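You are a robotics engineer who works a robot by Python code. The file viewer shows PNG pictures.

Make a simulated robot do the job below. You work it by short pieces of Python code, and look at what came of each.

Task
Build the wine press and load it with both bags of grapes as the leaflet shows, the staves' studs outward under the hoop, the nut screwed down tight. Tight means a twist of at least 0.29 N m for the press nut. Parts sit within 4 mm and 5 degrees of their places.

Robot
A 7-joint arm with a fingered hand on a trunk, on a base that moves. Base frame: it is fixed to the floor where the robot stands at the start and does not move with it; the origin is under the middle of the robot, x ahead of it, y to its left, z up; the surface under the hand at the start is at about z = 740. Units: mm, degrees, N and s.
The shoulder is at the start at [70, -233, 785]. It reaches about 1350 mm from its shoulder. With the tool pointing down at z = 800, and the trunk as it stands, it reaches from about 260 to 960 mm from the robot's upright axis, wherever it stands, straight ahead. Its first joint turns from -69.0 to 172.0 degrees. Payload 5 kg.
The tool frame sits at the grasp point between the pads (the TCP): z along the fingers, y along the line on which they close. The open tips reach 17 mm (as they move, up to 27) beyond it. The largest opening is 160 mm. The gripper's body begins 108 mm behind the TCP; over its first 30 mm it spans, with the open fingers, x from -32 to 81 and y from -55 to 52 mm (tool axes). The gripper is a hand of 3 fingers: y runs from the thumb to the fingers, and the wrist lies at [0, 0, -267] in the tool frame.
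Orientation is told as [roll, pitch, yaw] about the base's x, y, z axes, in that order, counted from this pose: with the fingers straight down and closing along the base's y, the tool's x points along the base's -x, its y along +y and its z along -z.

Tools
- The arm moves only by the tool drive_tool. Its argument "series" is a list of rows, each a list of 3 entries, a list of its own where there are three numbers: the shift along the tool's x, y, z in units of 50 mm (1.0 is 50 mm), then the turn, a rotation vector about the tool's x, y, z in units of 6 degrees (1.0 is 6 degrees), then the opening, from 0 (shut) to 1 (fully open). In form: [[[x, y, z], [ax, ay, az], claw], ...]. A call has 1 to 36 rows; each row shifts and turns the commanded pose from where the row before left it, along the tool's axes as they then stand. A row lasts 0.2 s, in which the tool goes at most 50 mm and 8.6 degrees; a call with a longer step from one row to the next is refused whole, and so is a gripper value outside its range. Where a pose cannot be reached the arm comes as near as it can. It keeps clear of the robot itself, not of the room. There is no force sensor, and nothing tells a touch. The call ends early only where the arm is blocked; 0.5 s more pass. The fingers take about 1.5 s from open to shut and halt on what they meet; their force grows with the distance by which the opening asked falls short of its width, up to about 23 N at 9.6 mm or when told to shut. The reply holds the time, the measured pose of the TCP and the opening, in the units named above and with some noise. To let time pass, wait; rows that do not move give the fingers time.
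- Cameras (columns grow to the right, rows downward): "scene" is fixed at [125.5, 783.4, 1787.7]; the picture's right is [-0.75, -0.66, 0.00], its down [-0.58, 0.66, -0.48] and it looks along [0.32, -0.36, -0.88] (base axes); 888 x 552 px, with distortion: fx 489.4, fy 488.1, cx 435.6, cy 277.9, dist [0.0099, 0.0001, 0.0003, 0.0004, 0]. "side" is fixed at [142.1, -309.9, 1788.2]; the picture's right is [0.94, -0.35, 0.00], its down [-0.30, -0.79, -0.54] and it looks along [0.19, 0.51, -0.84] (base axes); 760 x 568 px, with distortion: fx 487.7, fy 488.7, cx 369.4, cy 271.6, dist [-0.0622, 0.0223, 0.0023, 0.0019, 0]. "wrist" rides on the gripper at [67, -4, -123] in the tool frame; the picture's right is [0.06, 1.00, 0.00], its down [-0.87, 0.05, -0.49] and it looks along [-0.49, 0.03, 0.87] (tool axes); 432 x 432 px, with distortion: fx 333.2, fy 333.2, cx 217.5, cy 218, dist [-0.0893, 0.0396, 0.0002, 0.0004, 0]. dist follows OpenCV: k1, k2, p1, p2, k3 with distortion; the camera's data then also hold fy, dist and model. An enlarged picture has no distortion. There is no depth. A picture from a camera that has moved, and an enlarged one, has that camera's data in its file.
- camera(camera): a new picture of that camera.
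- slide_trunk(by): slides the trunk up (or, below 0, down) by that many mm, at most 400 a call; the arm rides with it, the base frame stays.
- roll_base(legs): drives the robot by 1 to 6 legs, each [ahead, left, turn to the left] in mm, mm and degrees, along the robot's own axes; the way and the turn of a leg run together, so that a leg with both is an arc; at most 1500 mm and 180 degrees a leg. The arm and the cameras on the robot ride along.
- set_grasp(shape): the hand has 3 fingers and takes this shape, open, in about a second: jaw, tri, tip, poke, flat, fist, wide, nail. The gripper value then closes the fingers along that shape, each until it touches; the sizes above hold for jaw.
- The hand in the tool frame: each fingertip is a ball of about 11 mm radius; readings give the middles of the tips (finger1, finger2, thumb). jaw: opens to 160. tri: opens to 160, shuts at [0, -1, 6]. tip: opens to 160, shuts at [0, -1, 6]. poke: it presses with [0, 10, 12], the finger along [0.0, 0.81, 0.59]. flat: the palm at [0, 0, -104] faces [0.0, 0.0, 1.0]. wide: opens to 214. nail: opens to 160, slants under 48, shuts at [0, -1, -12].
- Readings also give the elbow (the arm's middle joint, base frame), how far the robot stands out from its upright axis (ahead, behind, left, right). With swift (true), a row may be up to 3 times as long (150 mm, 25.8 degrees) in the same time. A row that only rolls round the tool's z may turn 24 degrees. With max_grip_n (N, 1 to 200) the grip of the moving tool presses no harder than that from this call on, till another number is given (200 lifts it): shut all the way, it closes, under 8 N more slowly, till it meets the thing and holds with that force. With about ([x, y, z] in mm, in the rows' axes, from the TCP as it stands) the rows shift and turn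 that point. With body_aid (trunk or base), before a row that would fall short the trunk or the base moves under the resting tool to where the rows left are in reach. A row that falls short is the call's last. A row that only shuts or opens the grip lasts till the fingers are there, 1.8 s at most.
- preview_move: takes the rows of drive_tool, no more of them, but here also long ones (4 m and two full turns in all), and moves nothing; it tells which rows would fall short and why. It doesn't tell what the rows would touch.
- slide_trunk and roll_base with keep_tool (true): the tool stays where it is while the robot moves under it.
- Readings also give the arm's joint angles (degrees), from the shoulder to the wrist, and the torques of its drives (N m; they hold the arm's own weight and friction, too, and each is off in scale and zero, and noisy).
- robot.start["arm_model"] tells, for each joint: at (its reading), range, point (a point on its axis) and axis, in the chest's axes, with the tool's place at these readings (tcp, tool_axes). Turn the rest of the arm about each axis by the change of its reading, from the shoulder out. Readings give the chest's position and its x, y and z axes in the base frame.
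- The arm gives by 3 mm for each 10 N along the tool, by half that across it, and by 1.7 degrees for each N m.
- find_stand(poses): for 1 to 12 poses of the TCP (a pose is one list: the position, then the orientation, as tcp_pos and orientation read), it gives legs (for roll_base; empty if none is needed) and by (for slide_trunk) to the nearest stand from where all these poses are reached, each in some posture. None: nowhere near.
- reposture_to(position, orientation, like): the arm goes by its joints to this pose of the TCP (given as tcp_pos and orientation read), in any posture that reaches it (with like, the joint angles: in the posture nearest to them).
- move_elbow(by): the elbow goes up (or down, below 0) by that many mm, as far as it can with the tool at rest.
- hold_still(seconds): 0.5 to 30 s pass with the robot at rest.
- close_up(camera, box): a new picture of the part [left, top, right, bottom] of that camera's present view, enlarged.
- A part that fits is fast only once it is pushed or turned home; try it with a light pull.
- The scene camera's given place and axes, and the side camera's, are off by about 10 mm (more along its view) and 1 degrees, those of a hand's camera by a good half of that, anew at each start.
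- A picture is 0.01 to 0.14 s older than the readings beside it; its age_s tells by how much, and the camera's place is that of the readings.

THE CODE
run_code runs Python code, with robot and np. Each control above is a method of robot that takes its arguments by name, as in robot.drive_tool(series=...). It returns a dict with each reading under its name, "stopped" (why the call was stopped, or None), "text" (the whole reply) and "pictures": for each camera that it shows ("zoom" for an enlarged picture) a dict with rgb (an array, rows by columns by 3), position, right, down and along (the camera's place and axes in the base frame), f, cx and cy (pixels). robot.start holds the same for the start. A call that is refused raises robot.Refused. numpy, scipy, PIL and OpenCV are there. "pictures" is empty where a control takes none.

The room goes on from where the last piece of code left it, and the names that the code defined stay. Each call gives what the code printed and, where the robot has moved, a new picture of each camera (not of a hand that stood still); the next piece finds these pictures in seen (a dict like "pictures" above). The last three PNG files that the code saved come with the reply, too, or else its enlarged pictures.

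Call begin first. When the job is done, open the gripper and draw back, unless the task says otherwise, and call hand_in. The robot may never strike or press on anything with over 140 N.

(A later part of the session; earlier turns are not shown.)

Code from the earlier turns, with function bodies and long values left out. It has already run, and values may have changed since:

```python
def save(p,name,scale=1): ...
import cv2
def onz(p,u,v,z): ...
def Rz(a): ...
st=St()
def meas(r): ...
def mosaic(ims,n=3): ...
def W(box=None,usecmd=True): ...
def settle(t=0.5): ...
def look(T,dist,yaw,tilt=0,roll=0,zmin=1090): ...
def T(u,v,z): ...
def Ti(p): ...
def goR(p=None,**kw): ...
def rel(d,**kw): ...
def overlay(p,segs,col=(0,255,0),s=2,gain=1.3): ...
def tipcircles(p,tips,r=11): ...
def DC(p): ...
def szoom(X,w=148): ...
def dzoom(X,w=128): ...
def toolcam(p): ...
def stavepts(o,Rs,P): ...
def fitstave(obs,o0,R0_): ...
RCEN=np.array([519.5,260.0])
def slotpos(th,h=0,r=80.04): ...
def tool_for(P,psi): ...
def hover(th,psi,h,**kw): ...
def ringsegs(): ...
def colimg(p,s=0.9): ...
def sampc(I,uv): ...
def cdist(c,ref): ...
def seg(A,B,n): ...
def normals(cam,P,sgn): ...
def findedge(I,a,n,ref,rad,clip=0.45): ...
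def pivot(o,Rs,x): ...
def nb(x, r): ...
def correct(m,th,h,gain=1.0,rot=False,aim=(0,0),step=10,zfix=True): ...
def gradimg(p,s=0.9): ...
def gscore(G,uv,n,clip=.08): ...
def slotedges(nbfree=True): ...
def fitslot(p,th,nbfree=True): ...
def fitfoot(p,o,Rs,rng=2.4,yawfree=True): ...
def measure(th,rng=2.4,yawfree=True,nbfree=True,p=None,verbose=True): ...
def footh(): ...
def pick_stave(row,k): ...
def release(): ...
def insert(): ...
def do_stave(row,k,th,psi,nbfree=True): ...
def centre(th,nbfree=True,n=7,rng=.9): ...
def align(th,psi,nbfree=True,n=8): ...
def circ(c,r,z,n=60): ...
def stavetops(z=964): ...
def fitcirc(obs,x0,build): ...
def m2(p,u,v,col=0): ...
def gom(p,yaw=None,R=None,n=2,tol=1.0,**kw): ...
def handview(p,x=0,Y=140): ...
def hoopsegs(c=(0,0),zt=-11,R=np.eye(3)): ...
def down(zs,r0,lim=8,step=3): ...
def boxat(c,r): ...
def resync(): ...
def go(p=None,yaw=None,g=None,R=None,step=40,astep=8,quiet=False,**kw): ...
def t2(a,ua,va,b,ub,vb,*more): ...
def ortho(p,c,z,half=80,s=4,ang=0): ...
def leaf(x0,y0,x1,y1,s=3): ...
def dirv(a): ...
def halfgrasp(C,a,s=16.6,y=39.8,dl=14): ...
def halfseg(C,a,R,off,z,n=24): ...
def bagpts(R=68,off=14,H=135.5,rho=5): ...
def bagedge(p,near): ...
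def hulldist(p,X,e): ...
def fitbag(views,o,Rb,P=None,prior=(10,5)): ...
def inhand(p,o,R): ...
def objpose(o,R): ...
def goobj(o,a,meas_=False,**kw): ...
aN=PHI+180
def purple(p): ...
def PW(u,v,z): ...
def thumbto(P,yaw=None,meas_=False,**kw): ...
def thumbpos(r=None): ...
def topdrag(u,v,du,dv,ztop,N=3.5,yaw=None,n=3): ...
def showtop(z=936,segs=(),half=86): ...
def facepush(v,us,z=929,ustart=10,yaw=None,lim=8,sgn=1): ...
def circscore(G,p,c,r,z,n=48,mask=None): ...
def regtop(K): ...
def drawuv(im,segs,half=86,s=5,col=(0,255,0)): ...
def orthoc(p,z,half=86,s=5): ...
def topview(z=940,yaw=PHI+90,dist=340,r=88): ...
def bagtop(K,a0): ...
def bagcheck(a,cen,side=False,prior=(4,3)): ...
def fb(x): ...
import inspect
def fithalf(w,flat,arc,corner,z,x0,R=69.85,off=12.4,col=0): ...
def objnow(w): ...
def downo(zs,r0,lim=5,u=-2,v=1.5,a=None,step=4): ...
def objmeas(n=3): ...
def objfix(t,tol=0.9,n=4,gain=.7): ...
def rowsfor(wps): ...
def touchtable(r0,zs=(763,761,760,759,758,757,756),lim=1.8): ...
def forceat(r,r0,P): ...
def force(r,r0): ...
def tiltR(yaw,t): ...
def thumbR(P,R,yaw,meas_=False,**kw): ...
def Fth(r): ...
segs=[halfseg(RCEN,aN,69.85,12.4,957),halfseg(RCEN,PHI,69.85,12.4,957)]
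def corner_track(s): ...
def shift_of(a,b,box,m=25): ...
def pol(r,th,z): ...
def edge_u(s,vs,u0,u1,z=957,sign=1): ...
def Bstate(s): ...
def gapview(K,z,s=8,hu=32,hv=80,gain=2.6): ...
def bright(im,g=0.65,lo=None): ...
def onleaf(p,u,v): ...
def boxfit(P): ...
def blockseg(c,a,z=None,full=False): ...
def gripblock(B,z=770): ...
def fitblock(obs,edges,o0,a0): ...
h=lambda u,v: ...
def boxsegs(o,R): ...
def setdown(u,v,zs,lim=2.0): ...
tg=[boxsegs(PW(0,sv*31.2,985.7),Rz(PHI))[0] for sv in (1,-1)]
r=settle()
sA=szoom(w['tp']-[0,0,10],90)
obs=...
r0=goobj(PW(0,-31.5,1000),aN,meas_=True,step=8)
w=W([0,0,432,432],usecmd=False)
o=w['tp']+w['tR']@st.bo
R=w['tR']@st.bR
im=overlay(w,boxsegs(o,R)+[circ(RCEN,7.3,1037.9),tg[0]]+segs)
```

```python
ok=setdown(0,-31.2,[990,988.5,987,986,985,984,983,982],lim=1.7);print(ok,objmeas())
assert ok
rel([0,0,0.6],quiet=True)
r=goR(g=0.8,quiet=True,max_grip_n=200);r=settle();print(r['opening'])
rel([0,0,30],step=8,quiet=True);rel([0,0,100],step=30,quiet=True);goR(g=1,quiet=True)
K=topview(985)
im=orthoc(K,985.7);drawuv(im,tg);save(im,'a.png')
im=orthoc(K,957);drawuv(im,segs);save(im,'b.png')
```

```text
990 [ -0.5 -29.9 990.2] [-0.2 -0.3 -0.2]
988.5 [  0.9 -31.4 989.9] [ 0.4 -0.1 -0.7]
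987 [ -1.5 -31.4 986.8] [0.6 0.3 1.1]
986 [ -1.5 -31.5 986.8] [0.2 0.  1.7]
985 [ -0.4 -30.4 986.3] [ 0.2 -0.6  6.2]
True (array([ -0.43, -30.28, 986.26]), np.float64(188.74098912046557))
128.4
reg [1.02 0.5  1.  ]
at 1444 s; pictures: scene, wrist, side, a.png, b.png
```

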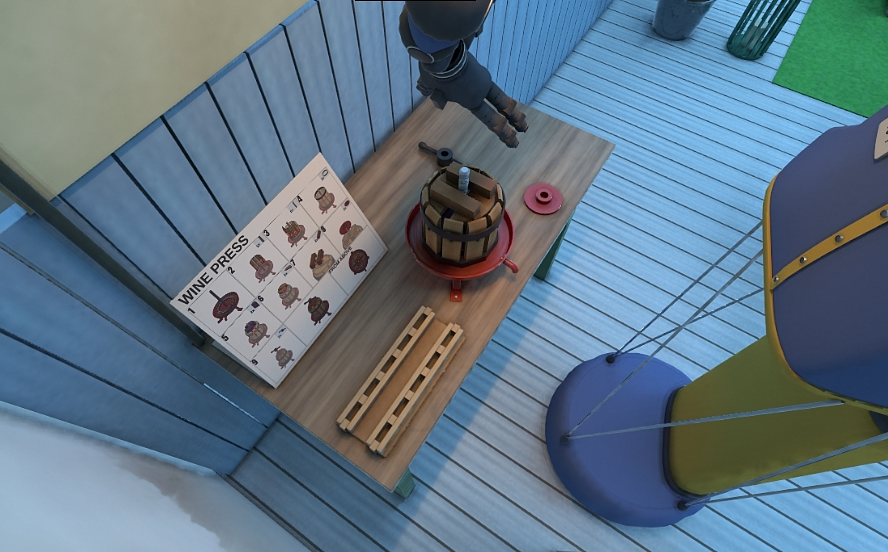

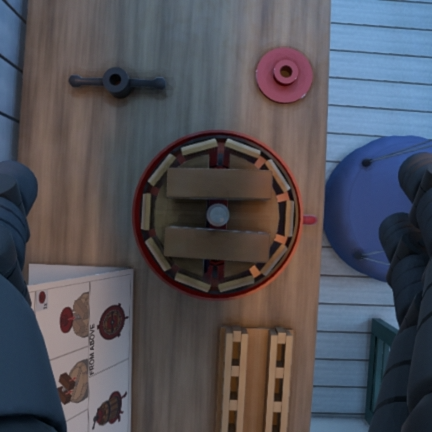

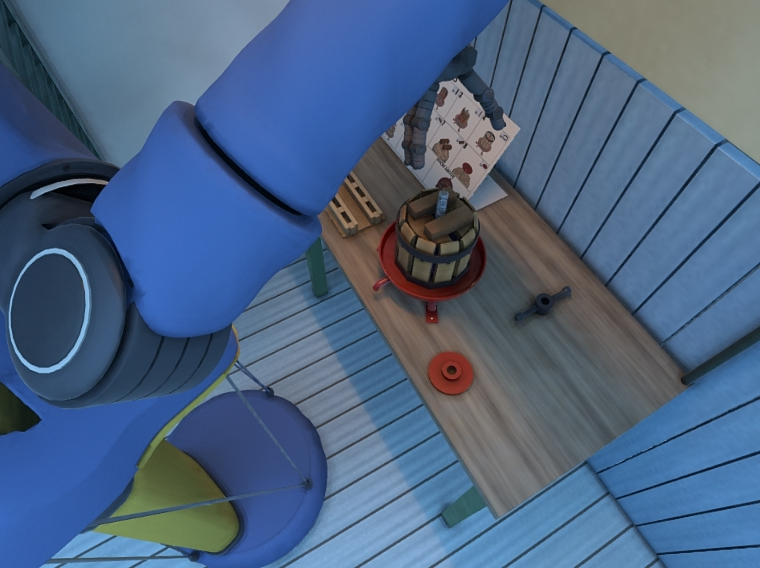

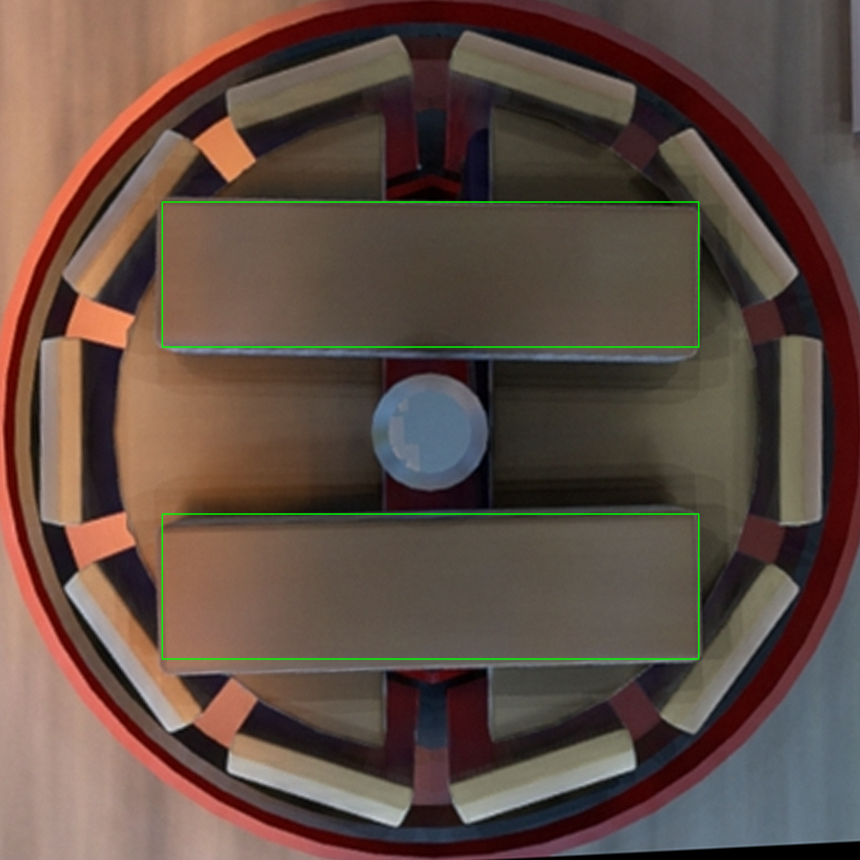

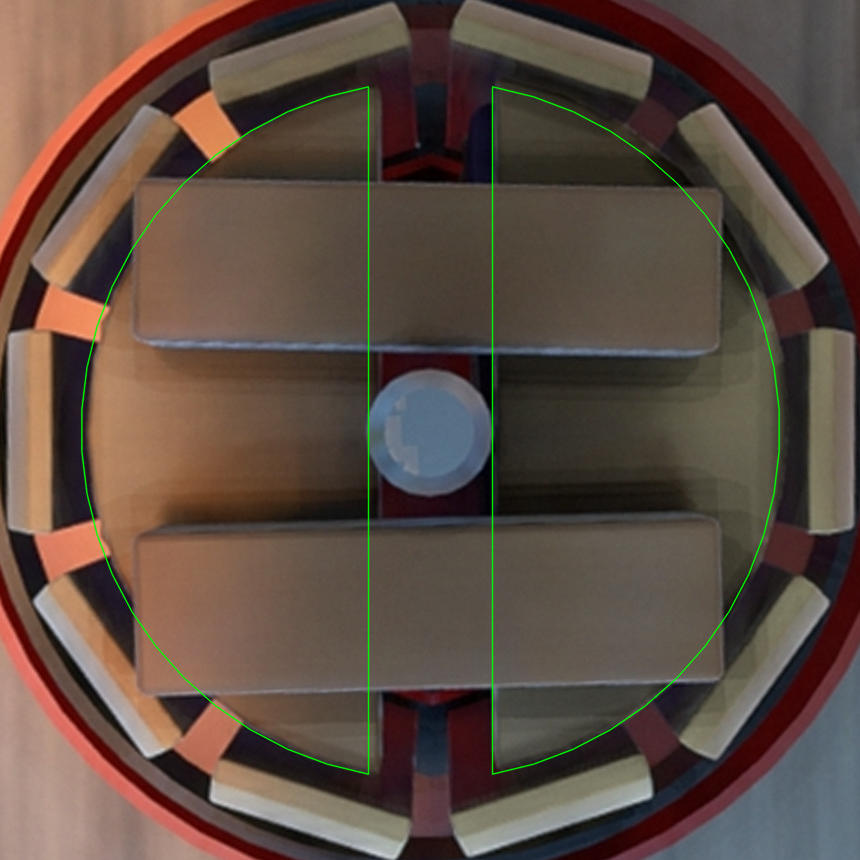

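```python
PL=np.array([450.4,-7.4,762])
go([500,60,1110],60)
go([470,0,950],20)
look(PL,230,10,25,0,zmin=860)
wa=W(boxat(PL-[0,0,10],50),usecmd=False)
look(PL,220,-20,-10,0,zmin=830)
wb=W(boxat(PL-[0,0,10],50),usecmd=False)
def platesegs(c,zb=740,t=7,H=22,R=46,rh=20,r0=10.7): return [circ(c,R,zb+t),circ(c,R,zb),circ(c,rh,zb+H),circ(c,rh,zb+t),circ(c,r0,zb+H)]
save(mosaic([overlay(wa,platesegs(PL)),overlay(wb,platesegs(PL))],2),'a.png')
```

```text
go [ 500.   60. 1110.] 60 err [-1.6 -3.4 -3.9] [0.01 0.22 0.1 ] open 160.0 q [ 126   52 -136  132  -64    6   38]
go [470.   0. 950.] 20 err [ 1.3 -0.4 -2.3] [-0.03  0.09  0.1 ] open 160.0 q [ 102   60 -129  130  -64  -13   69]
go [443.18 -11.79 860.  ] 10 err [ 0.22  1.19 -3.8 ] [-0.18 -0.03 -0.12] open 160.0 q [  91   54 -126  112  -65   11   69]
go [400.16   7.94 830.  ] -20 err [ 2.54 -0.34 -1.8 ] [-0.06  0.13 -0.02] open 160.0 q [  81   53 -124  131  -66  -39  120]
at 1453 s; pictures: scene, wrist, side, a.png
```

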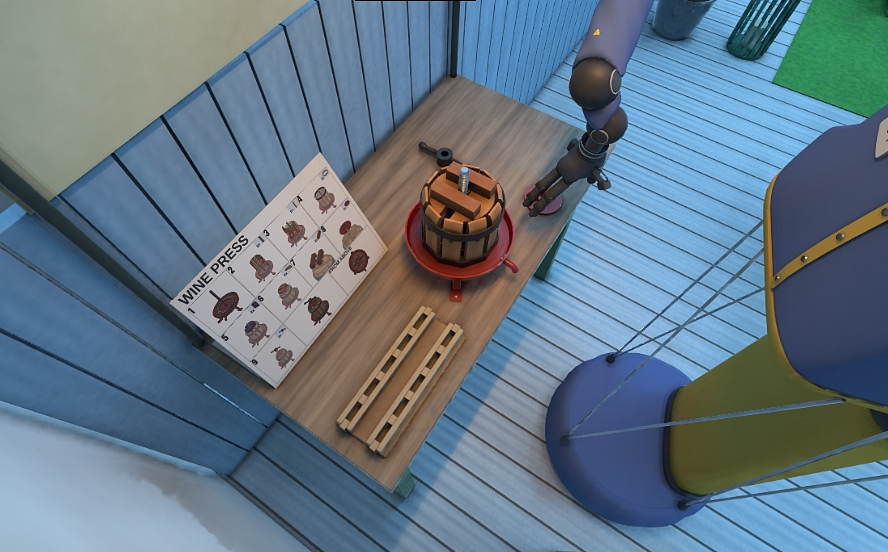

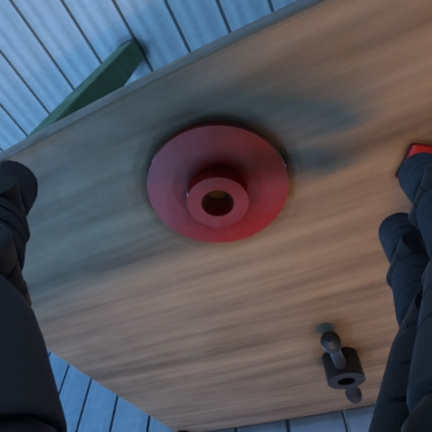

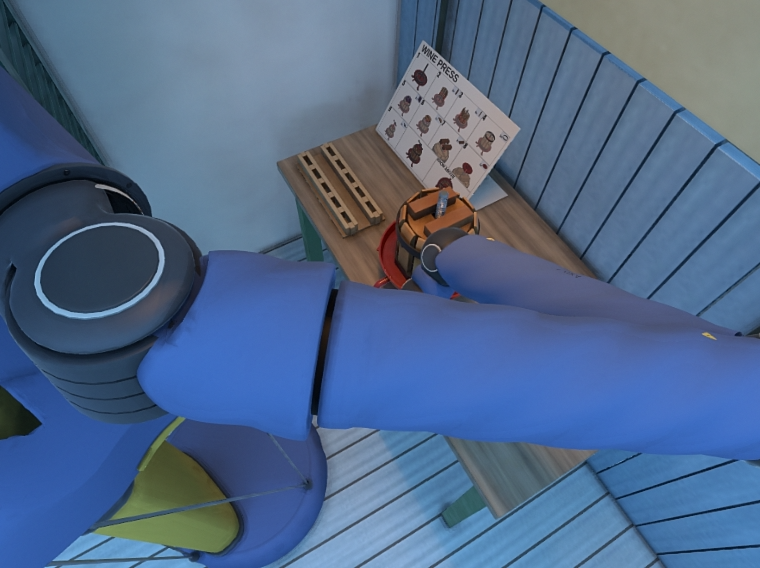

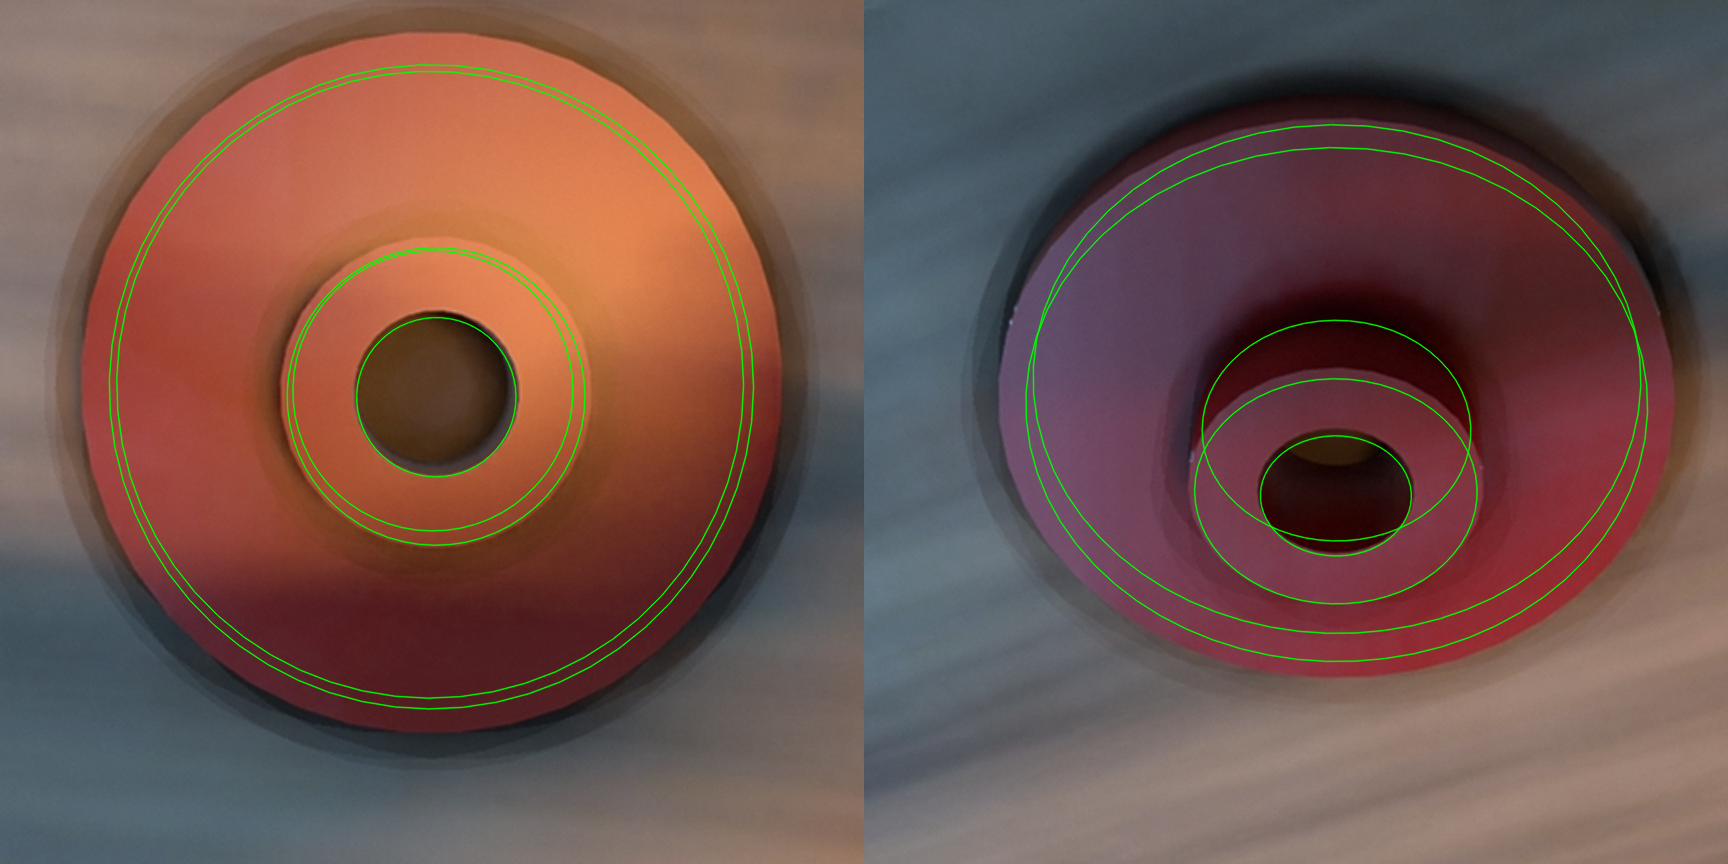

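```python
PL=PL-0.55*dirv(10)
def platesegs(c,zb=740,t=7,H=22,R=50,rh=20.9,r0=11.0): return [circ(c,R,zb+t),circ(c,R,zb),circ(c,rh,zb+H),circ(c,rh,zb+t),circ(c,r0,zb+H)]
yg=20;pg=PL-2.0*dirv(yg+90)
go([pg[0],pg[1],840],yg,g=0.36)
r=gom([pg[0],pg[1],785],yg)
r0=gom([pg[0],pg[1],773],step=4,n=3,tol=0.8)
w=W([70,70,370,370],usecmd=False);save(overlay(w,platesegs(PL)+tipcircles(w,r0['fingertips'],10.5)),'a.png')
down([770,768,767,766,765,764,763],r0,lim=1.8)
```

```text
go [450.54  -9.37 840.  ] 20 err [ 0.76  3.67 -1.9 ] [ 0.03 -0.09  0.2 ] open 73.2 q [  87   60 -124  125  -59  -22   64]
at [450.4, -8.6, 784.8] [0.0, -0.1, 20.1] open 57.3 q [  80   59 -123  121  -55  -24   61]
at [449.8, -8.6, 774.1] [-0.1, -0.1, 19.9] open 57.3 q [  79   59 -123  120  -54  -25   60]
770 [448.0, -9.0, 770.6] [-0.12  1.26 -1.14] 57.3
768 [447.8, -10.6, 769.1] [ 0.12  1.58 -2.47] 57.3
767 [448.5, -9.6, 768.7] [-0.    1.17 -1.34] 57.3
766 [449.1, -9.9, 767.4] [ 0.14  1.8  -0.28] 57.3
765 [449.2, -9.6, 767.0] [-0.58  0.9   2.45] 57.5
at 1468 s; pictures: scene, wrist, side, a.png
```

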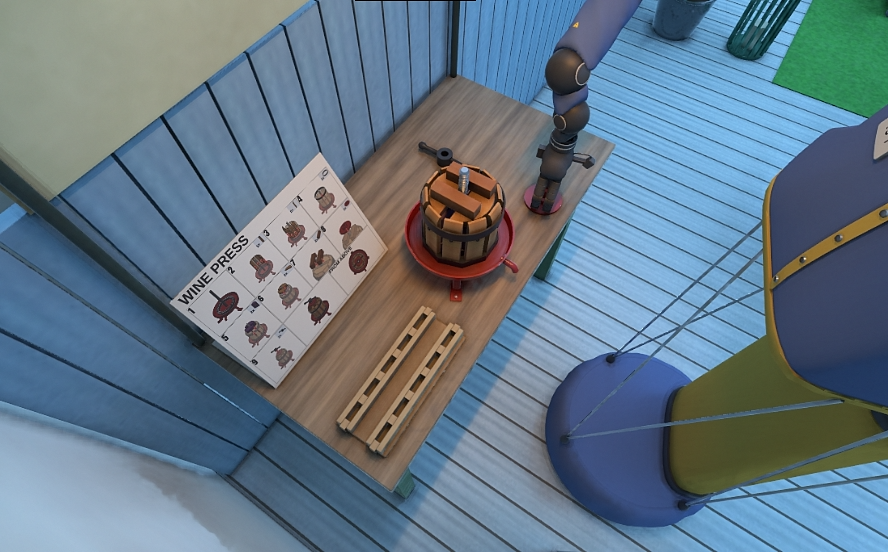

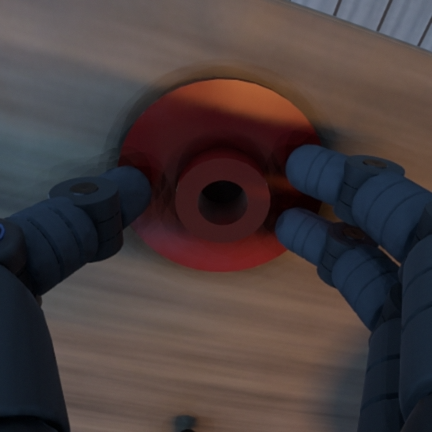

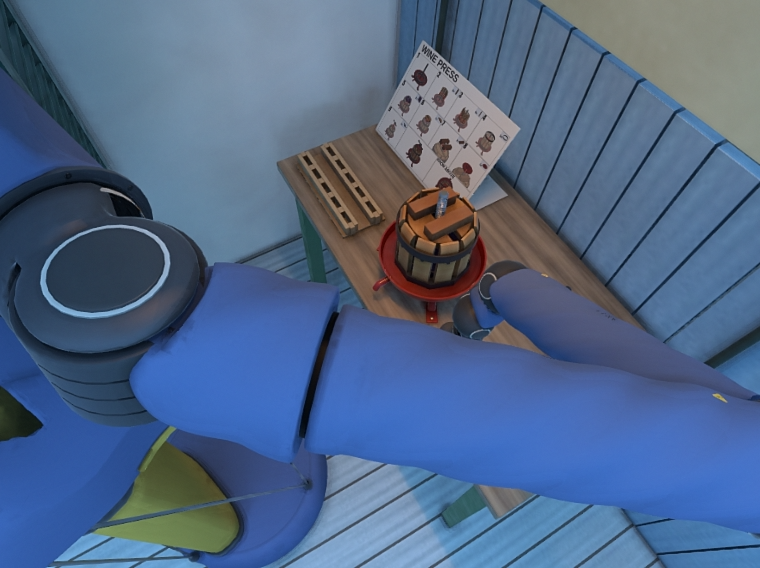

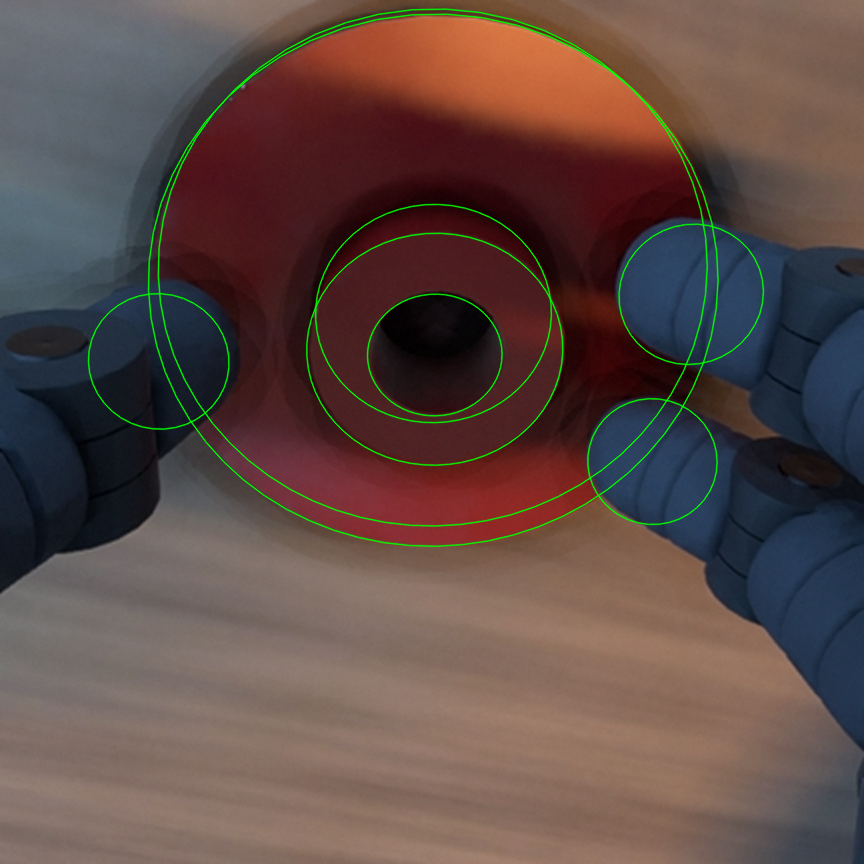

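```python
rel(dirv(20)*1.0,quiet=True);r=settle();print(r['tcp_pos'])
for g in [0.30,0.26,0.22,0.18,0.14,0.05]:
    r=goR(g=g,quiet=True,max_grip_n=18);r=settle();print(g,r['opening'],r['fingertips'],r['tcp_pos'],force(r,r0))
w0=W([70,70,370,370],usecmd=False)
rel([0,0,6],step=2,quiet=True);rel([0,0,6],step=3,quiet=True);r=settle(2);print(r['opening'],r['fingertips'],r['tcp_pos'],force(r,r0))
w=W([70,70,370,370],usecmd=False)
save(mosaic([overlay(w0,platesegs(PL)),overlay(w,platesegs(PL,zb=740+w['tp'][2]-w0['tp'][2]))],2),'a.png');save(szoom(PL,70),'b.png')
```

```text
[449.0, -8.4, 766.7]
0.3 48.2 [[14.6, 35.0, 5.7], [-15.5, 34.7, 5.9], [-0.3, -35.6, 4.8]] [449.9, -9.1, 766.8] [0.15 0.79 0.66]
0.26 40.7 [[15.8, 30.9, 7.0], [-15.2, 31.3, 6.9], [-0.2, -32.8, 5.5]] [449.5, -8.0, 766.6] [-0.23  1.69  1.1 ]
0.22 35.4 [[15.5, 26.5, 6.1], [-15.4, 28.2, 6.2], [0.2, -28.9, 3.7]] [450.0, -8.4, 767.5] [-0.34  1.78 -0.06]
0.18 32.6 [[14.6, 26.2, 6.1], [-15.2, 26.4, 6.4], [-0.1, -26.5, 4.1]] [450.1, -8.5, 767.1] [ 0.36  2.03 -2.52]
0.14 31.5 [[14.6, 26.2, 6.1], [-15.0, 24.2, 6.1], [0.1, -26.3, 3.7]] [450.1, -8.7, 767.0] [ 0.45  0.31 -0.11]
0.05 31.5 [[14.6, 26.2, 6.1], [-15.0, 24.2, 6.1], [0.1, -26.3, 3.7]] [450.1, -8.7, 767.0] [ 0.24  0.02 -0.79]
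31.5 [[14.6, 26.2, 6.1], [-15.0, 24.2, 6.1], [0.1, -26.3, 3.7]] [450.7, -8.9, 777.5] [-0.1   0.71 -5.14]
at 1480 s; pictures: scene, wrist, side, a.png, b.png
```

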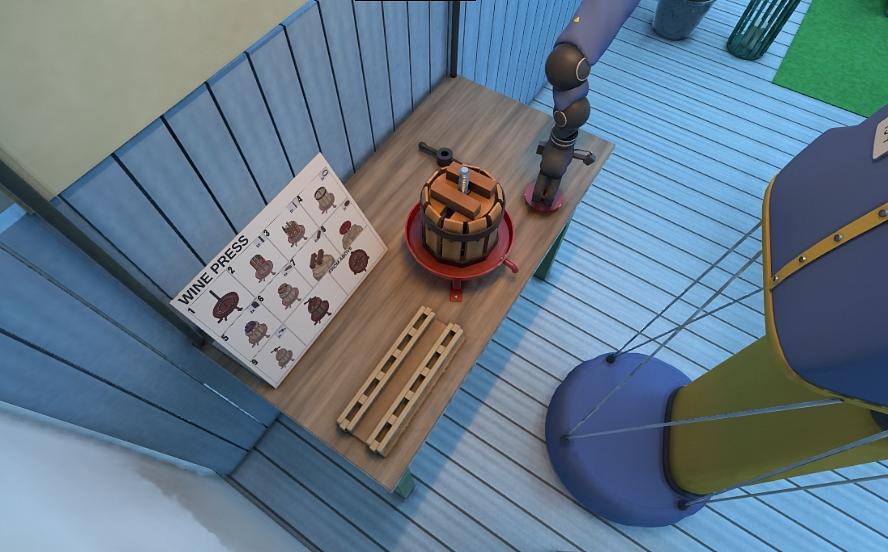

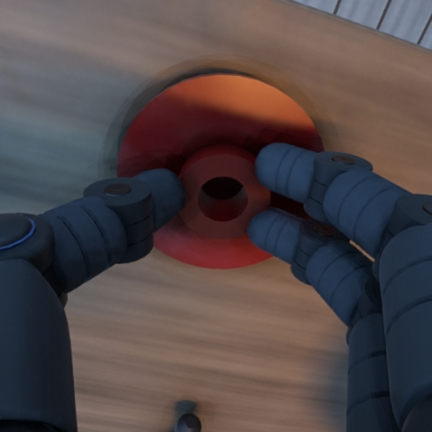

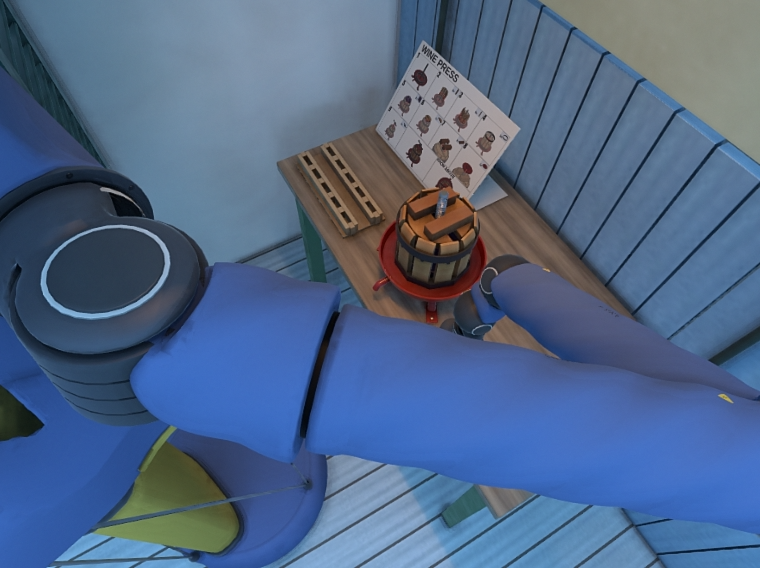

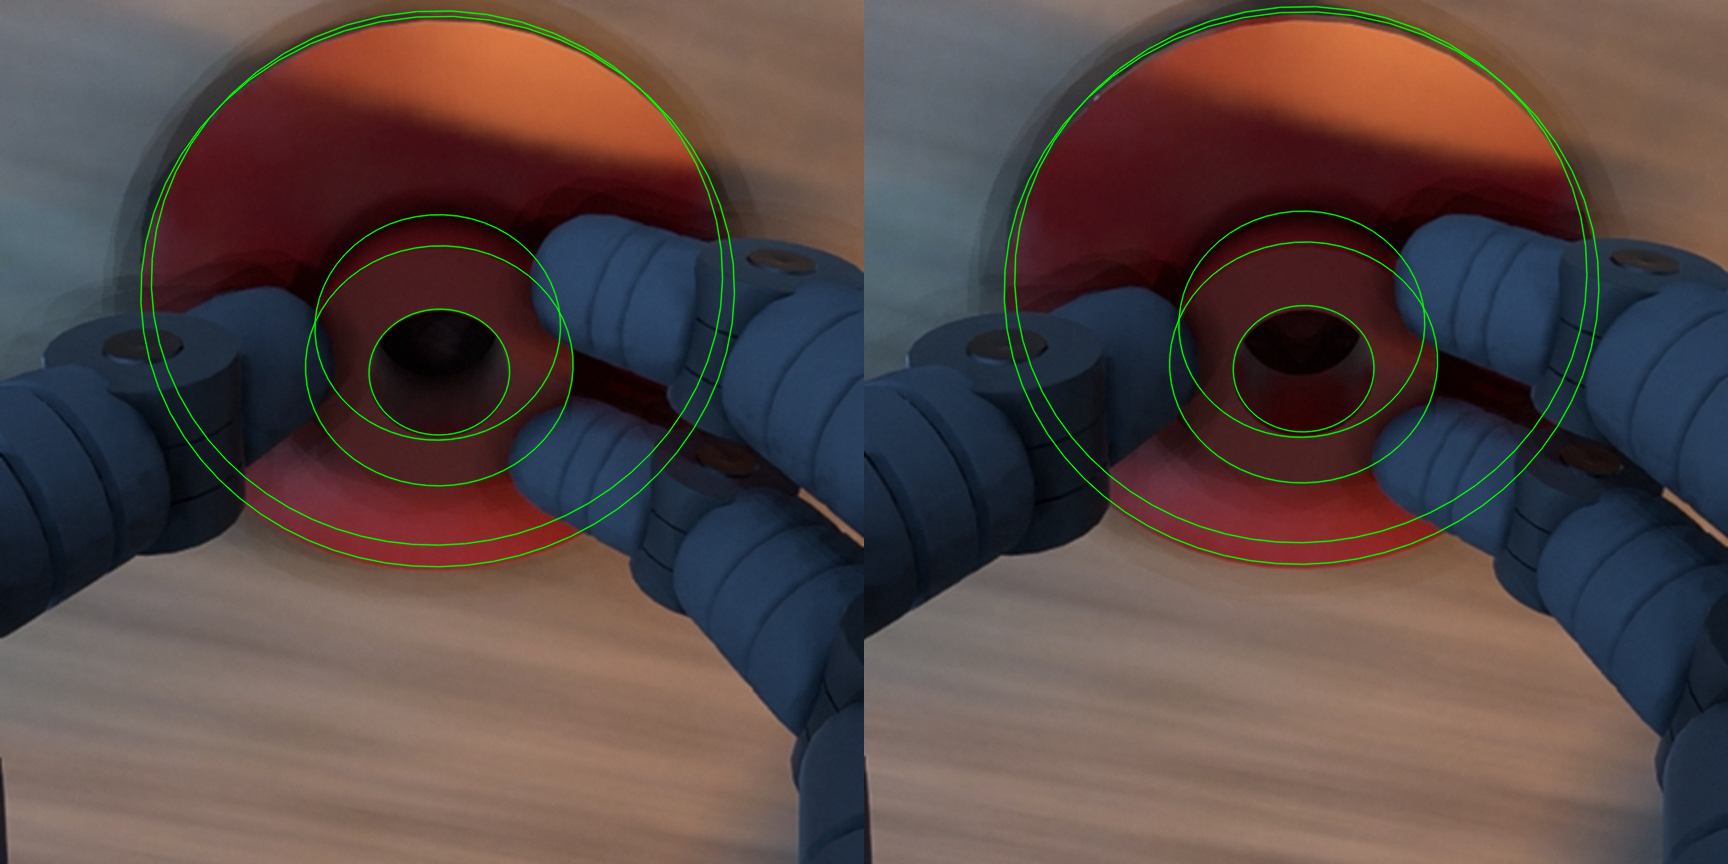

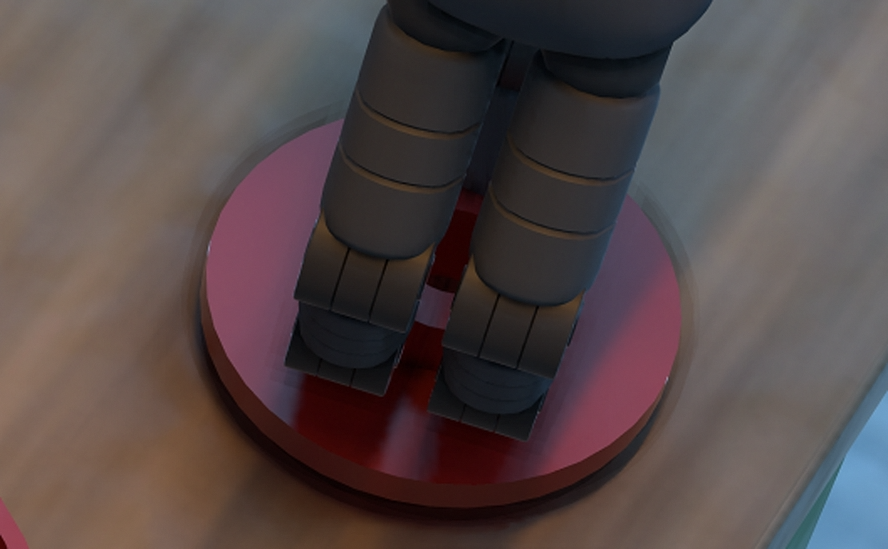

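```python
rel([0,0,12],step=12,quiet=True);rel([0,0,-12],step=12,quiet=True);r=settle(5)
w1=W([70,70,370,370],usecmd=False)
print('creep px',shift_of(w,w1,(150,2,290,40),m=2) if False else '',shift_of(w,w1,(175,140,265,200),m=6),r['fingertips'],force(r,r0))
# fit in the tool frame
tc=toolcam(w1)
save(bright(cv2.resize(w1['rgb'],None,fx=2,fy=2,interpolation=cv2.INTER_CUBIC),0.55),'a.png')
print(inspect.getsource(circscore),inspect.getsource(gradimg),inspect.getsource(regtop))
```

```text
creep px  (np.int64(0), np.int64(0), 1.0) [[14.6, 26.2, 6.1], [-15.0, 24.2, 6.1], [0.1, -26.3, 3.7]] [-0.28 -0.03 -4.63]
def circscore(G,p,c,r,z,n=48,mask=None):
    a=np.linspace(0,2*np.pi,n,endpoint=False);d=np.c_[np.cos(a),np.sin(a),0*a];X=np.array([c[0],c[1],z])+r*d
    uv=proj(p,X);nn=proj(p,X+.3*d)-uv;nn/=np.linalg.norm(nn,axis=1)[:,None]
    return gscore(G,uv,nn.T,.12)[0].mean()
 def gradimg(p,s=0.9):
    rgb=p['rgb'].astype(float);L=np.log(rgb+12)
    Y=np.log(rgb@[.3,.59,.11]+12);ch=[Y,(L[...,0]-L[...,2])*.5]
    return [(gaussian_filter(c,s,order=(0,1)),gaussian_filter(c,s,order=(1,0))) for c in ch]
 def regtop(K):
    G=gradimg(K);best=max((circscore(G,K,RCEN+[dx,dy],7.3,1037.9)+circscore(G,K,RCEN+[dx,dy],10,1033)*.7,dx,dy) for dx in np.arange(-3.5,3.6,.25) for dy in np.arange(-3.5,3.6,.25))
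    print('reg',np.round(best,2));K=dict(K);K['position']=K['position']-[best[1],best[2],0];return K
at 1486 s; pictures: scene, wrist, side, a.png
```

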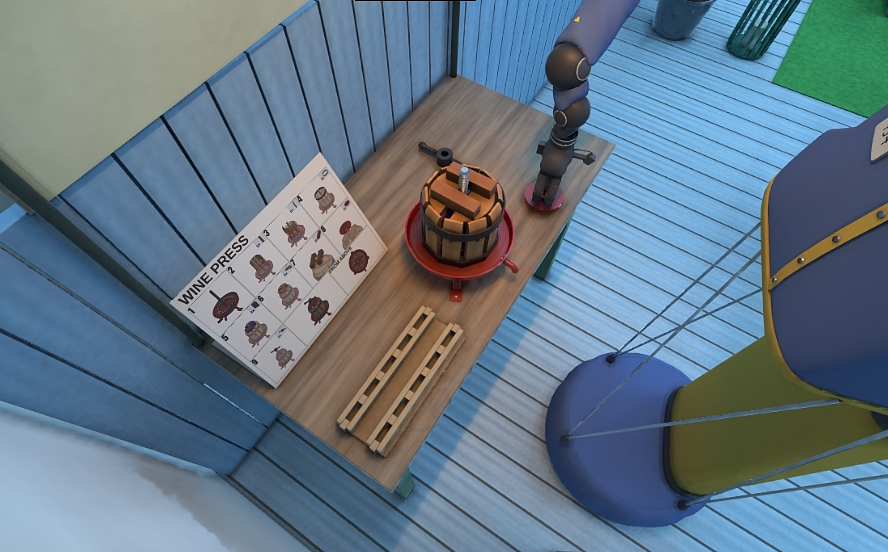

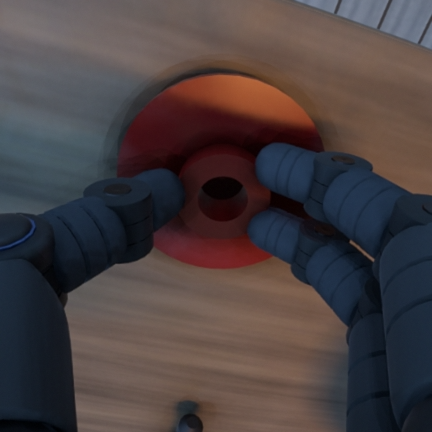

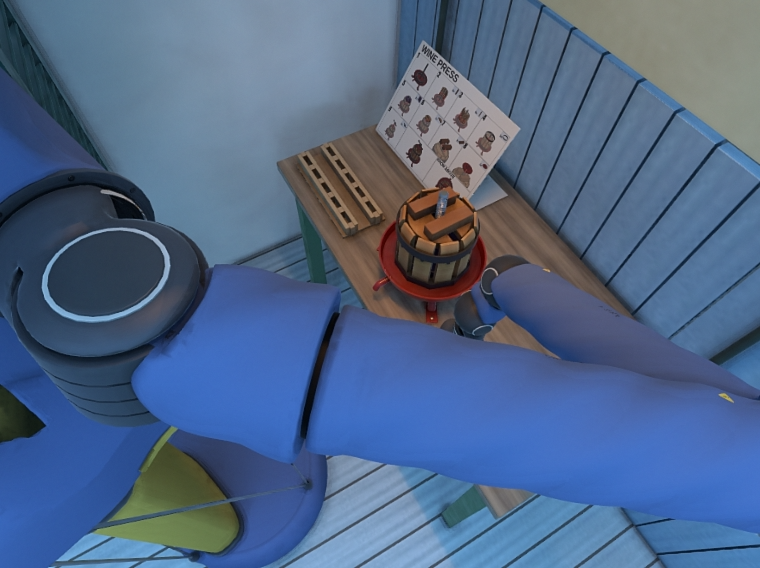

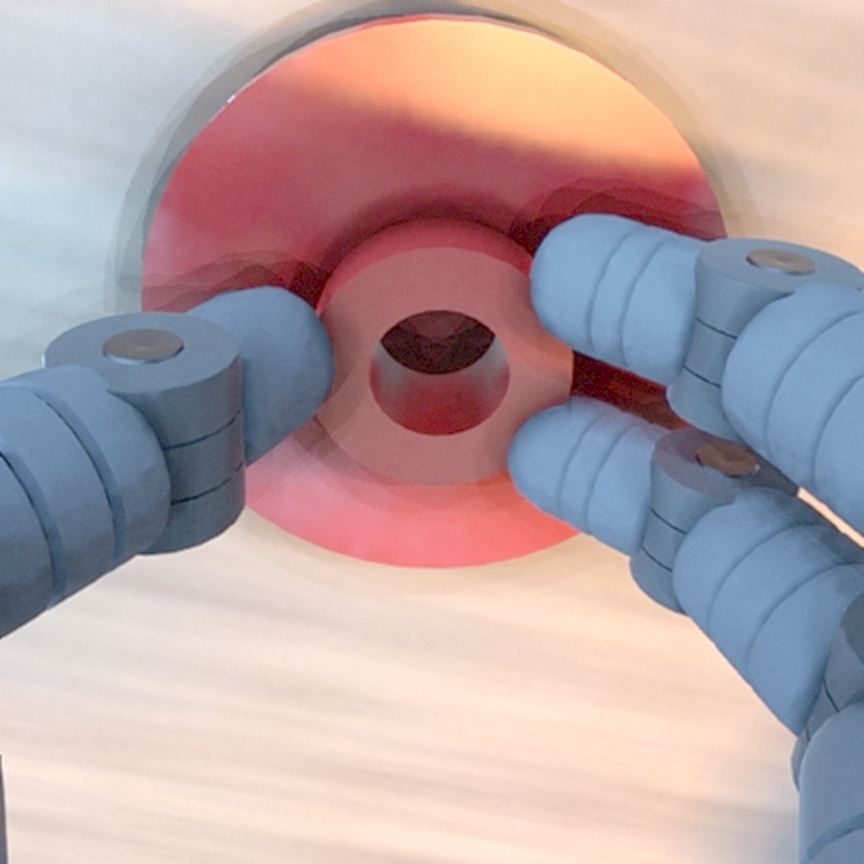

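```python
zt=w1['tp'][2]-5.2
P=np.array([onz(*m2(w1,u,v),zt) for u,v in [(370,372),(510,372),(440,310),(440,435)]]);o=np.array([P[:2,:2].mean(0)@dirv(110)[:2]*dirv(110)[:2]+P[2:,:2].mean(0)@dirv(20)[:2]*dirv(20)[:2]][0].tolist()+[zt]);print(np.linalg.norm(P[0]-P[1]),np.linalg.norm(P[2]-P[3]))
st.bo=w1['tR'].T@(o-w1['tp']);st.bR=w0['tR'].T@Rz(20);print(st.bo,st.bR)
rel([0,0,30],step=8,quiet=True)
go([460,20,1095],R=st.R,step=18)
goobj(PW(0,-60,1095),30,step=15);settle()
r=goobj(PW(0,0,1075),30,meas_=True,step=12)
objfix([0,0,1066],tol=0.7,gain=.6)
w=W([70,70,370,370],usecmd=False);o=w['tp']+w['tR']@st.bo
print(shift_of(w1,w,(175,140,265,200),m=6),st.last['fingertips'])
sA=szoom(PW(0,0,1035),80)
save(overlay(w,platesegs(o,zb=o[2]-22)+[circ(RCEN,7.3,1037.9)]),'a.png');save(overlay(sA,platesegs(RCEN,zb=o[2]-22)[:2]+[circ(RCEN,10,1020)],s=1),'b.png')
```

```text
21.972914169714766 21.947248140092892
[-0.12  2.34  5.19] [[-1. -0. -0.]
 [-0.  1. -0.]
 [ 0. -0. -1.]]
go [ 460.   20. 1095.] 20 err [-1.4  3.3 -3. ] [-0.15 -0.16  0.2 ] open 30.4 q [ 114   61 -120  137  -77    2   79]
go [ 527.86  196.26 1102.75] 30.1 err [ 0.64  3.24 -0.85] [-0.32 -0.06  0.21] open 30.2 q [ 111   41 -116  120  -72    7   72]
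at [519.3, 256.8, 1078.7] [-0.4, -0.1, 30.3] open 30.2 q [ 108   34 -115  117  -71    6   75]
obj [  -1.4   -0.9 1073.5] 30.2
obj [   0.2    0.1 1068.7] 30.2
obj [  -0.4   -1.4 1066.4] 30.2
obj [  -1.     0.5 1066.7] 30.2
(np.int64(-3), np.int64(1), 0.31) [[15.4, 25.7, 5.0], [-15.3, 23.8, 6.4], [0.1, -26.3, 3.7]]
at 1505 s; pictures: scene, wrist, side, a.png, b.png
```

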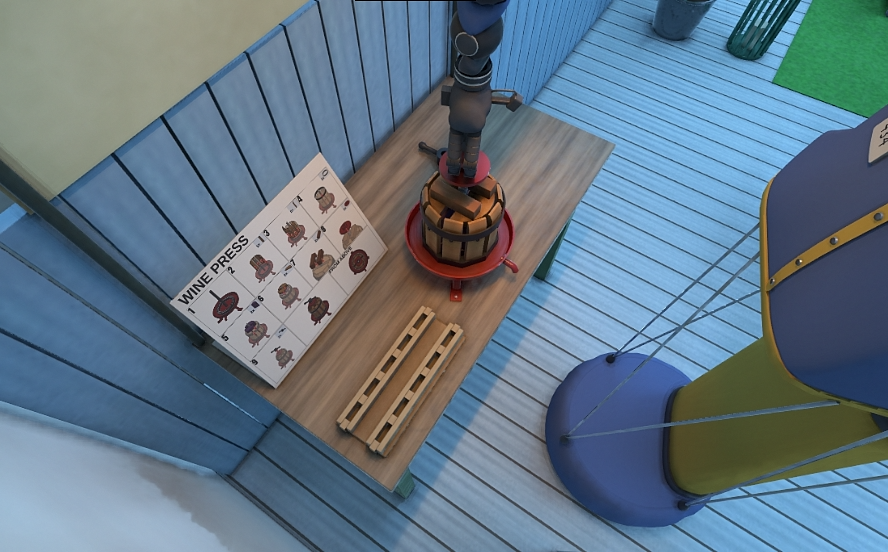

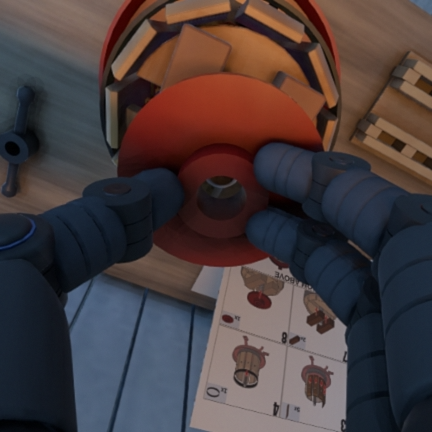

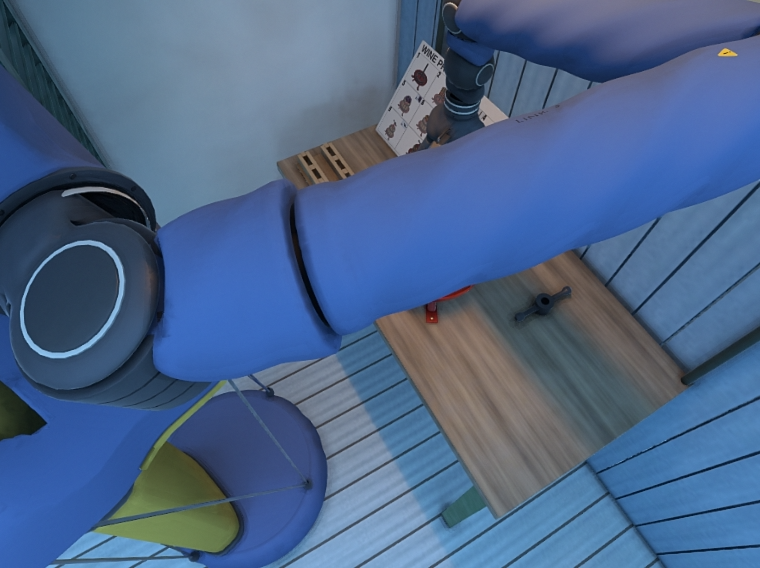

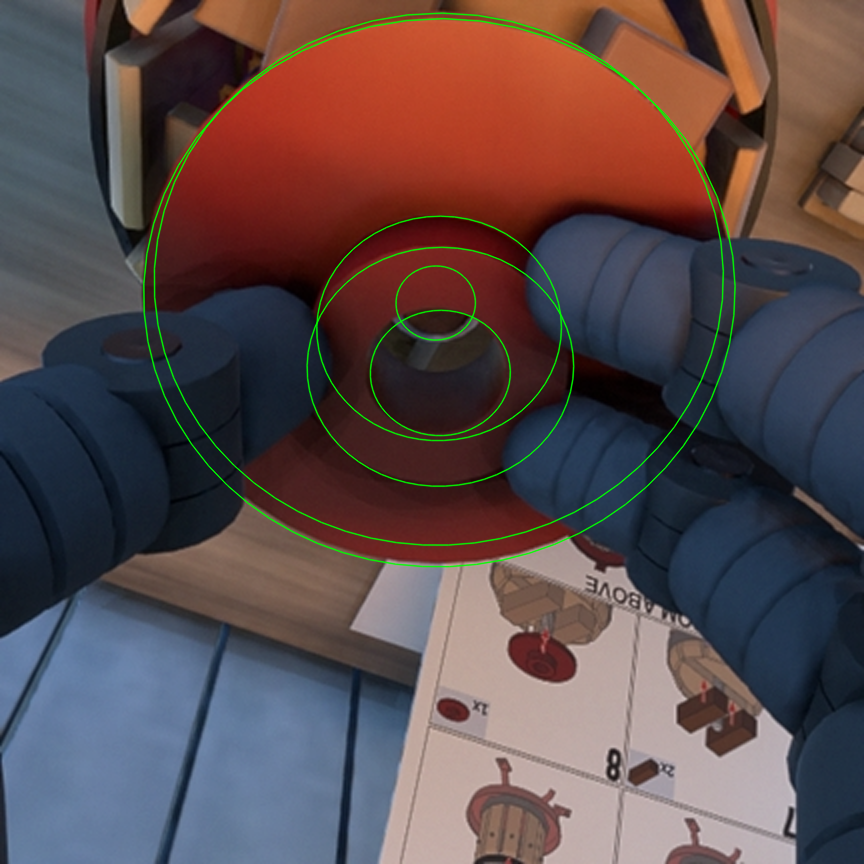

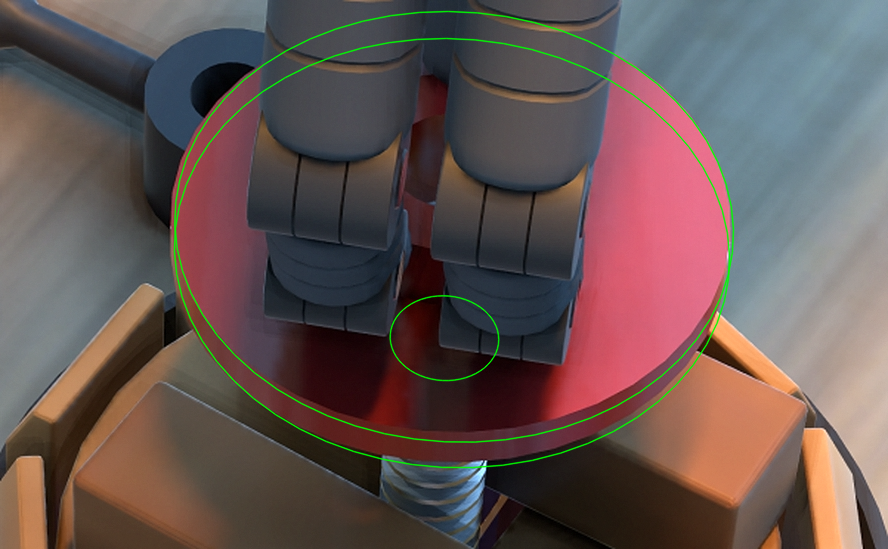

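```python
def downp(zs,lim=4,latlim=4,step=3,corr=0.4,tgt=(0,0)):
    r0=settle()
    for z in zs:
        p_,R_=meas(st.last);P=Ti(p_+R_@st.bo-[*RCEN,0]);e=np.array([*tgt,z])-P;e[:2]*=corr
        rel(T(*e),quiet=True,step=step);r=settle();F=Ti(force(r,r0));p_,R_=meas(r);print(z,np.round(Ti(p_+R_@st.bo-[*RCEN,0]),1),np.round(F,1),r['opening'])
        if F[2]>lim or np.hypot(*F[:2])>latlim: return False
    return True
ok=downp([1062,1059,1056,1053,1049,1043,1036])
if ok: ok=downp([1028,1020,1014])
w=W([70,70,370,370],usecmd=False);o=w['tp']+w['tR']@st.bo
sA=szoom(PW(0,0,1005),80)
save(overlay(w,platesegs(o,zb=o[2]-22)+[circ(RCEN,7.3,1037.9)]),'a.png');save(overlay(sA,platesegs(RCEN,zb=o[2]-22)[:2],s=1),'b.png')
```

```text
1062 [   1.1   -0.7 1060.5] [-0.2  0.2  0.4] 30.8
1059 [   1.2    0.2 1059.7] [0.1 0.1 0.5] 29.9
1056 [  -0.6    1.2 1055.3] [ 0.   0.3 -0.2] 29.9
1053 [  -0.5    0.  1054.5] [ 0.3  0.5 -0.7] 29.9
1049 [  -0.    -0.4 1050. ] [-2.8  5.7  1.5] 23.1
at 1512 s; pictures: scene, wrist, side, a.png, b.png
```

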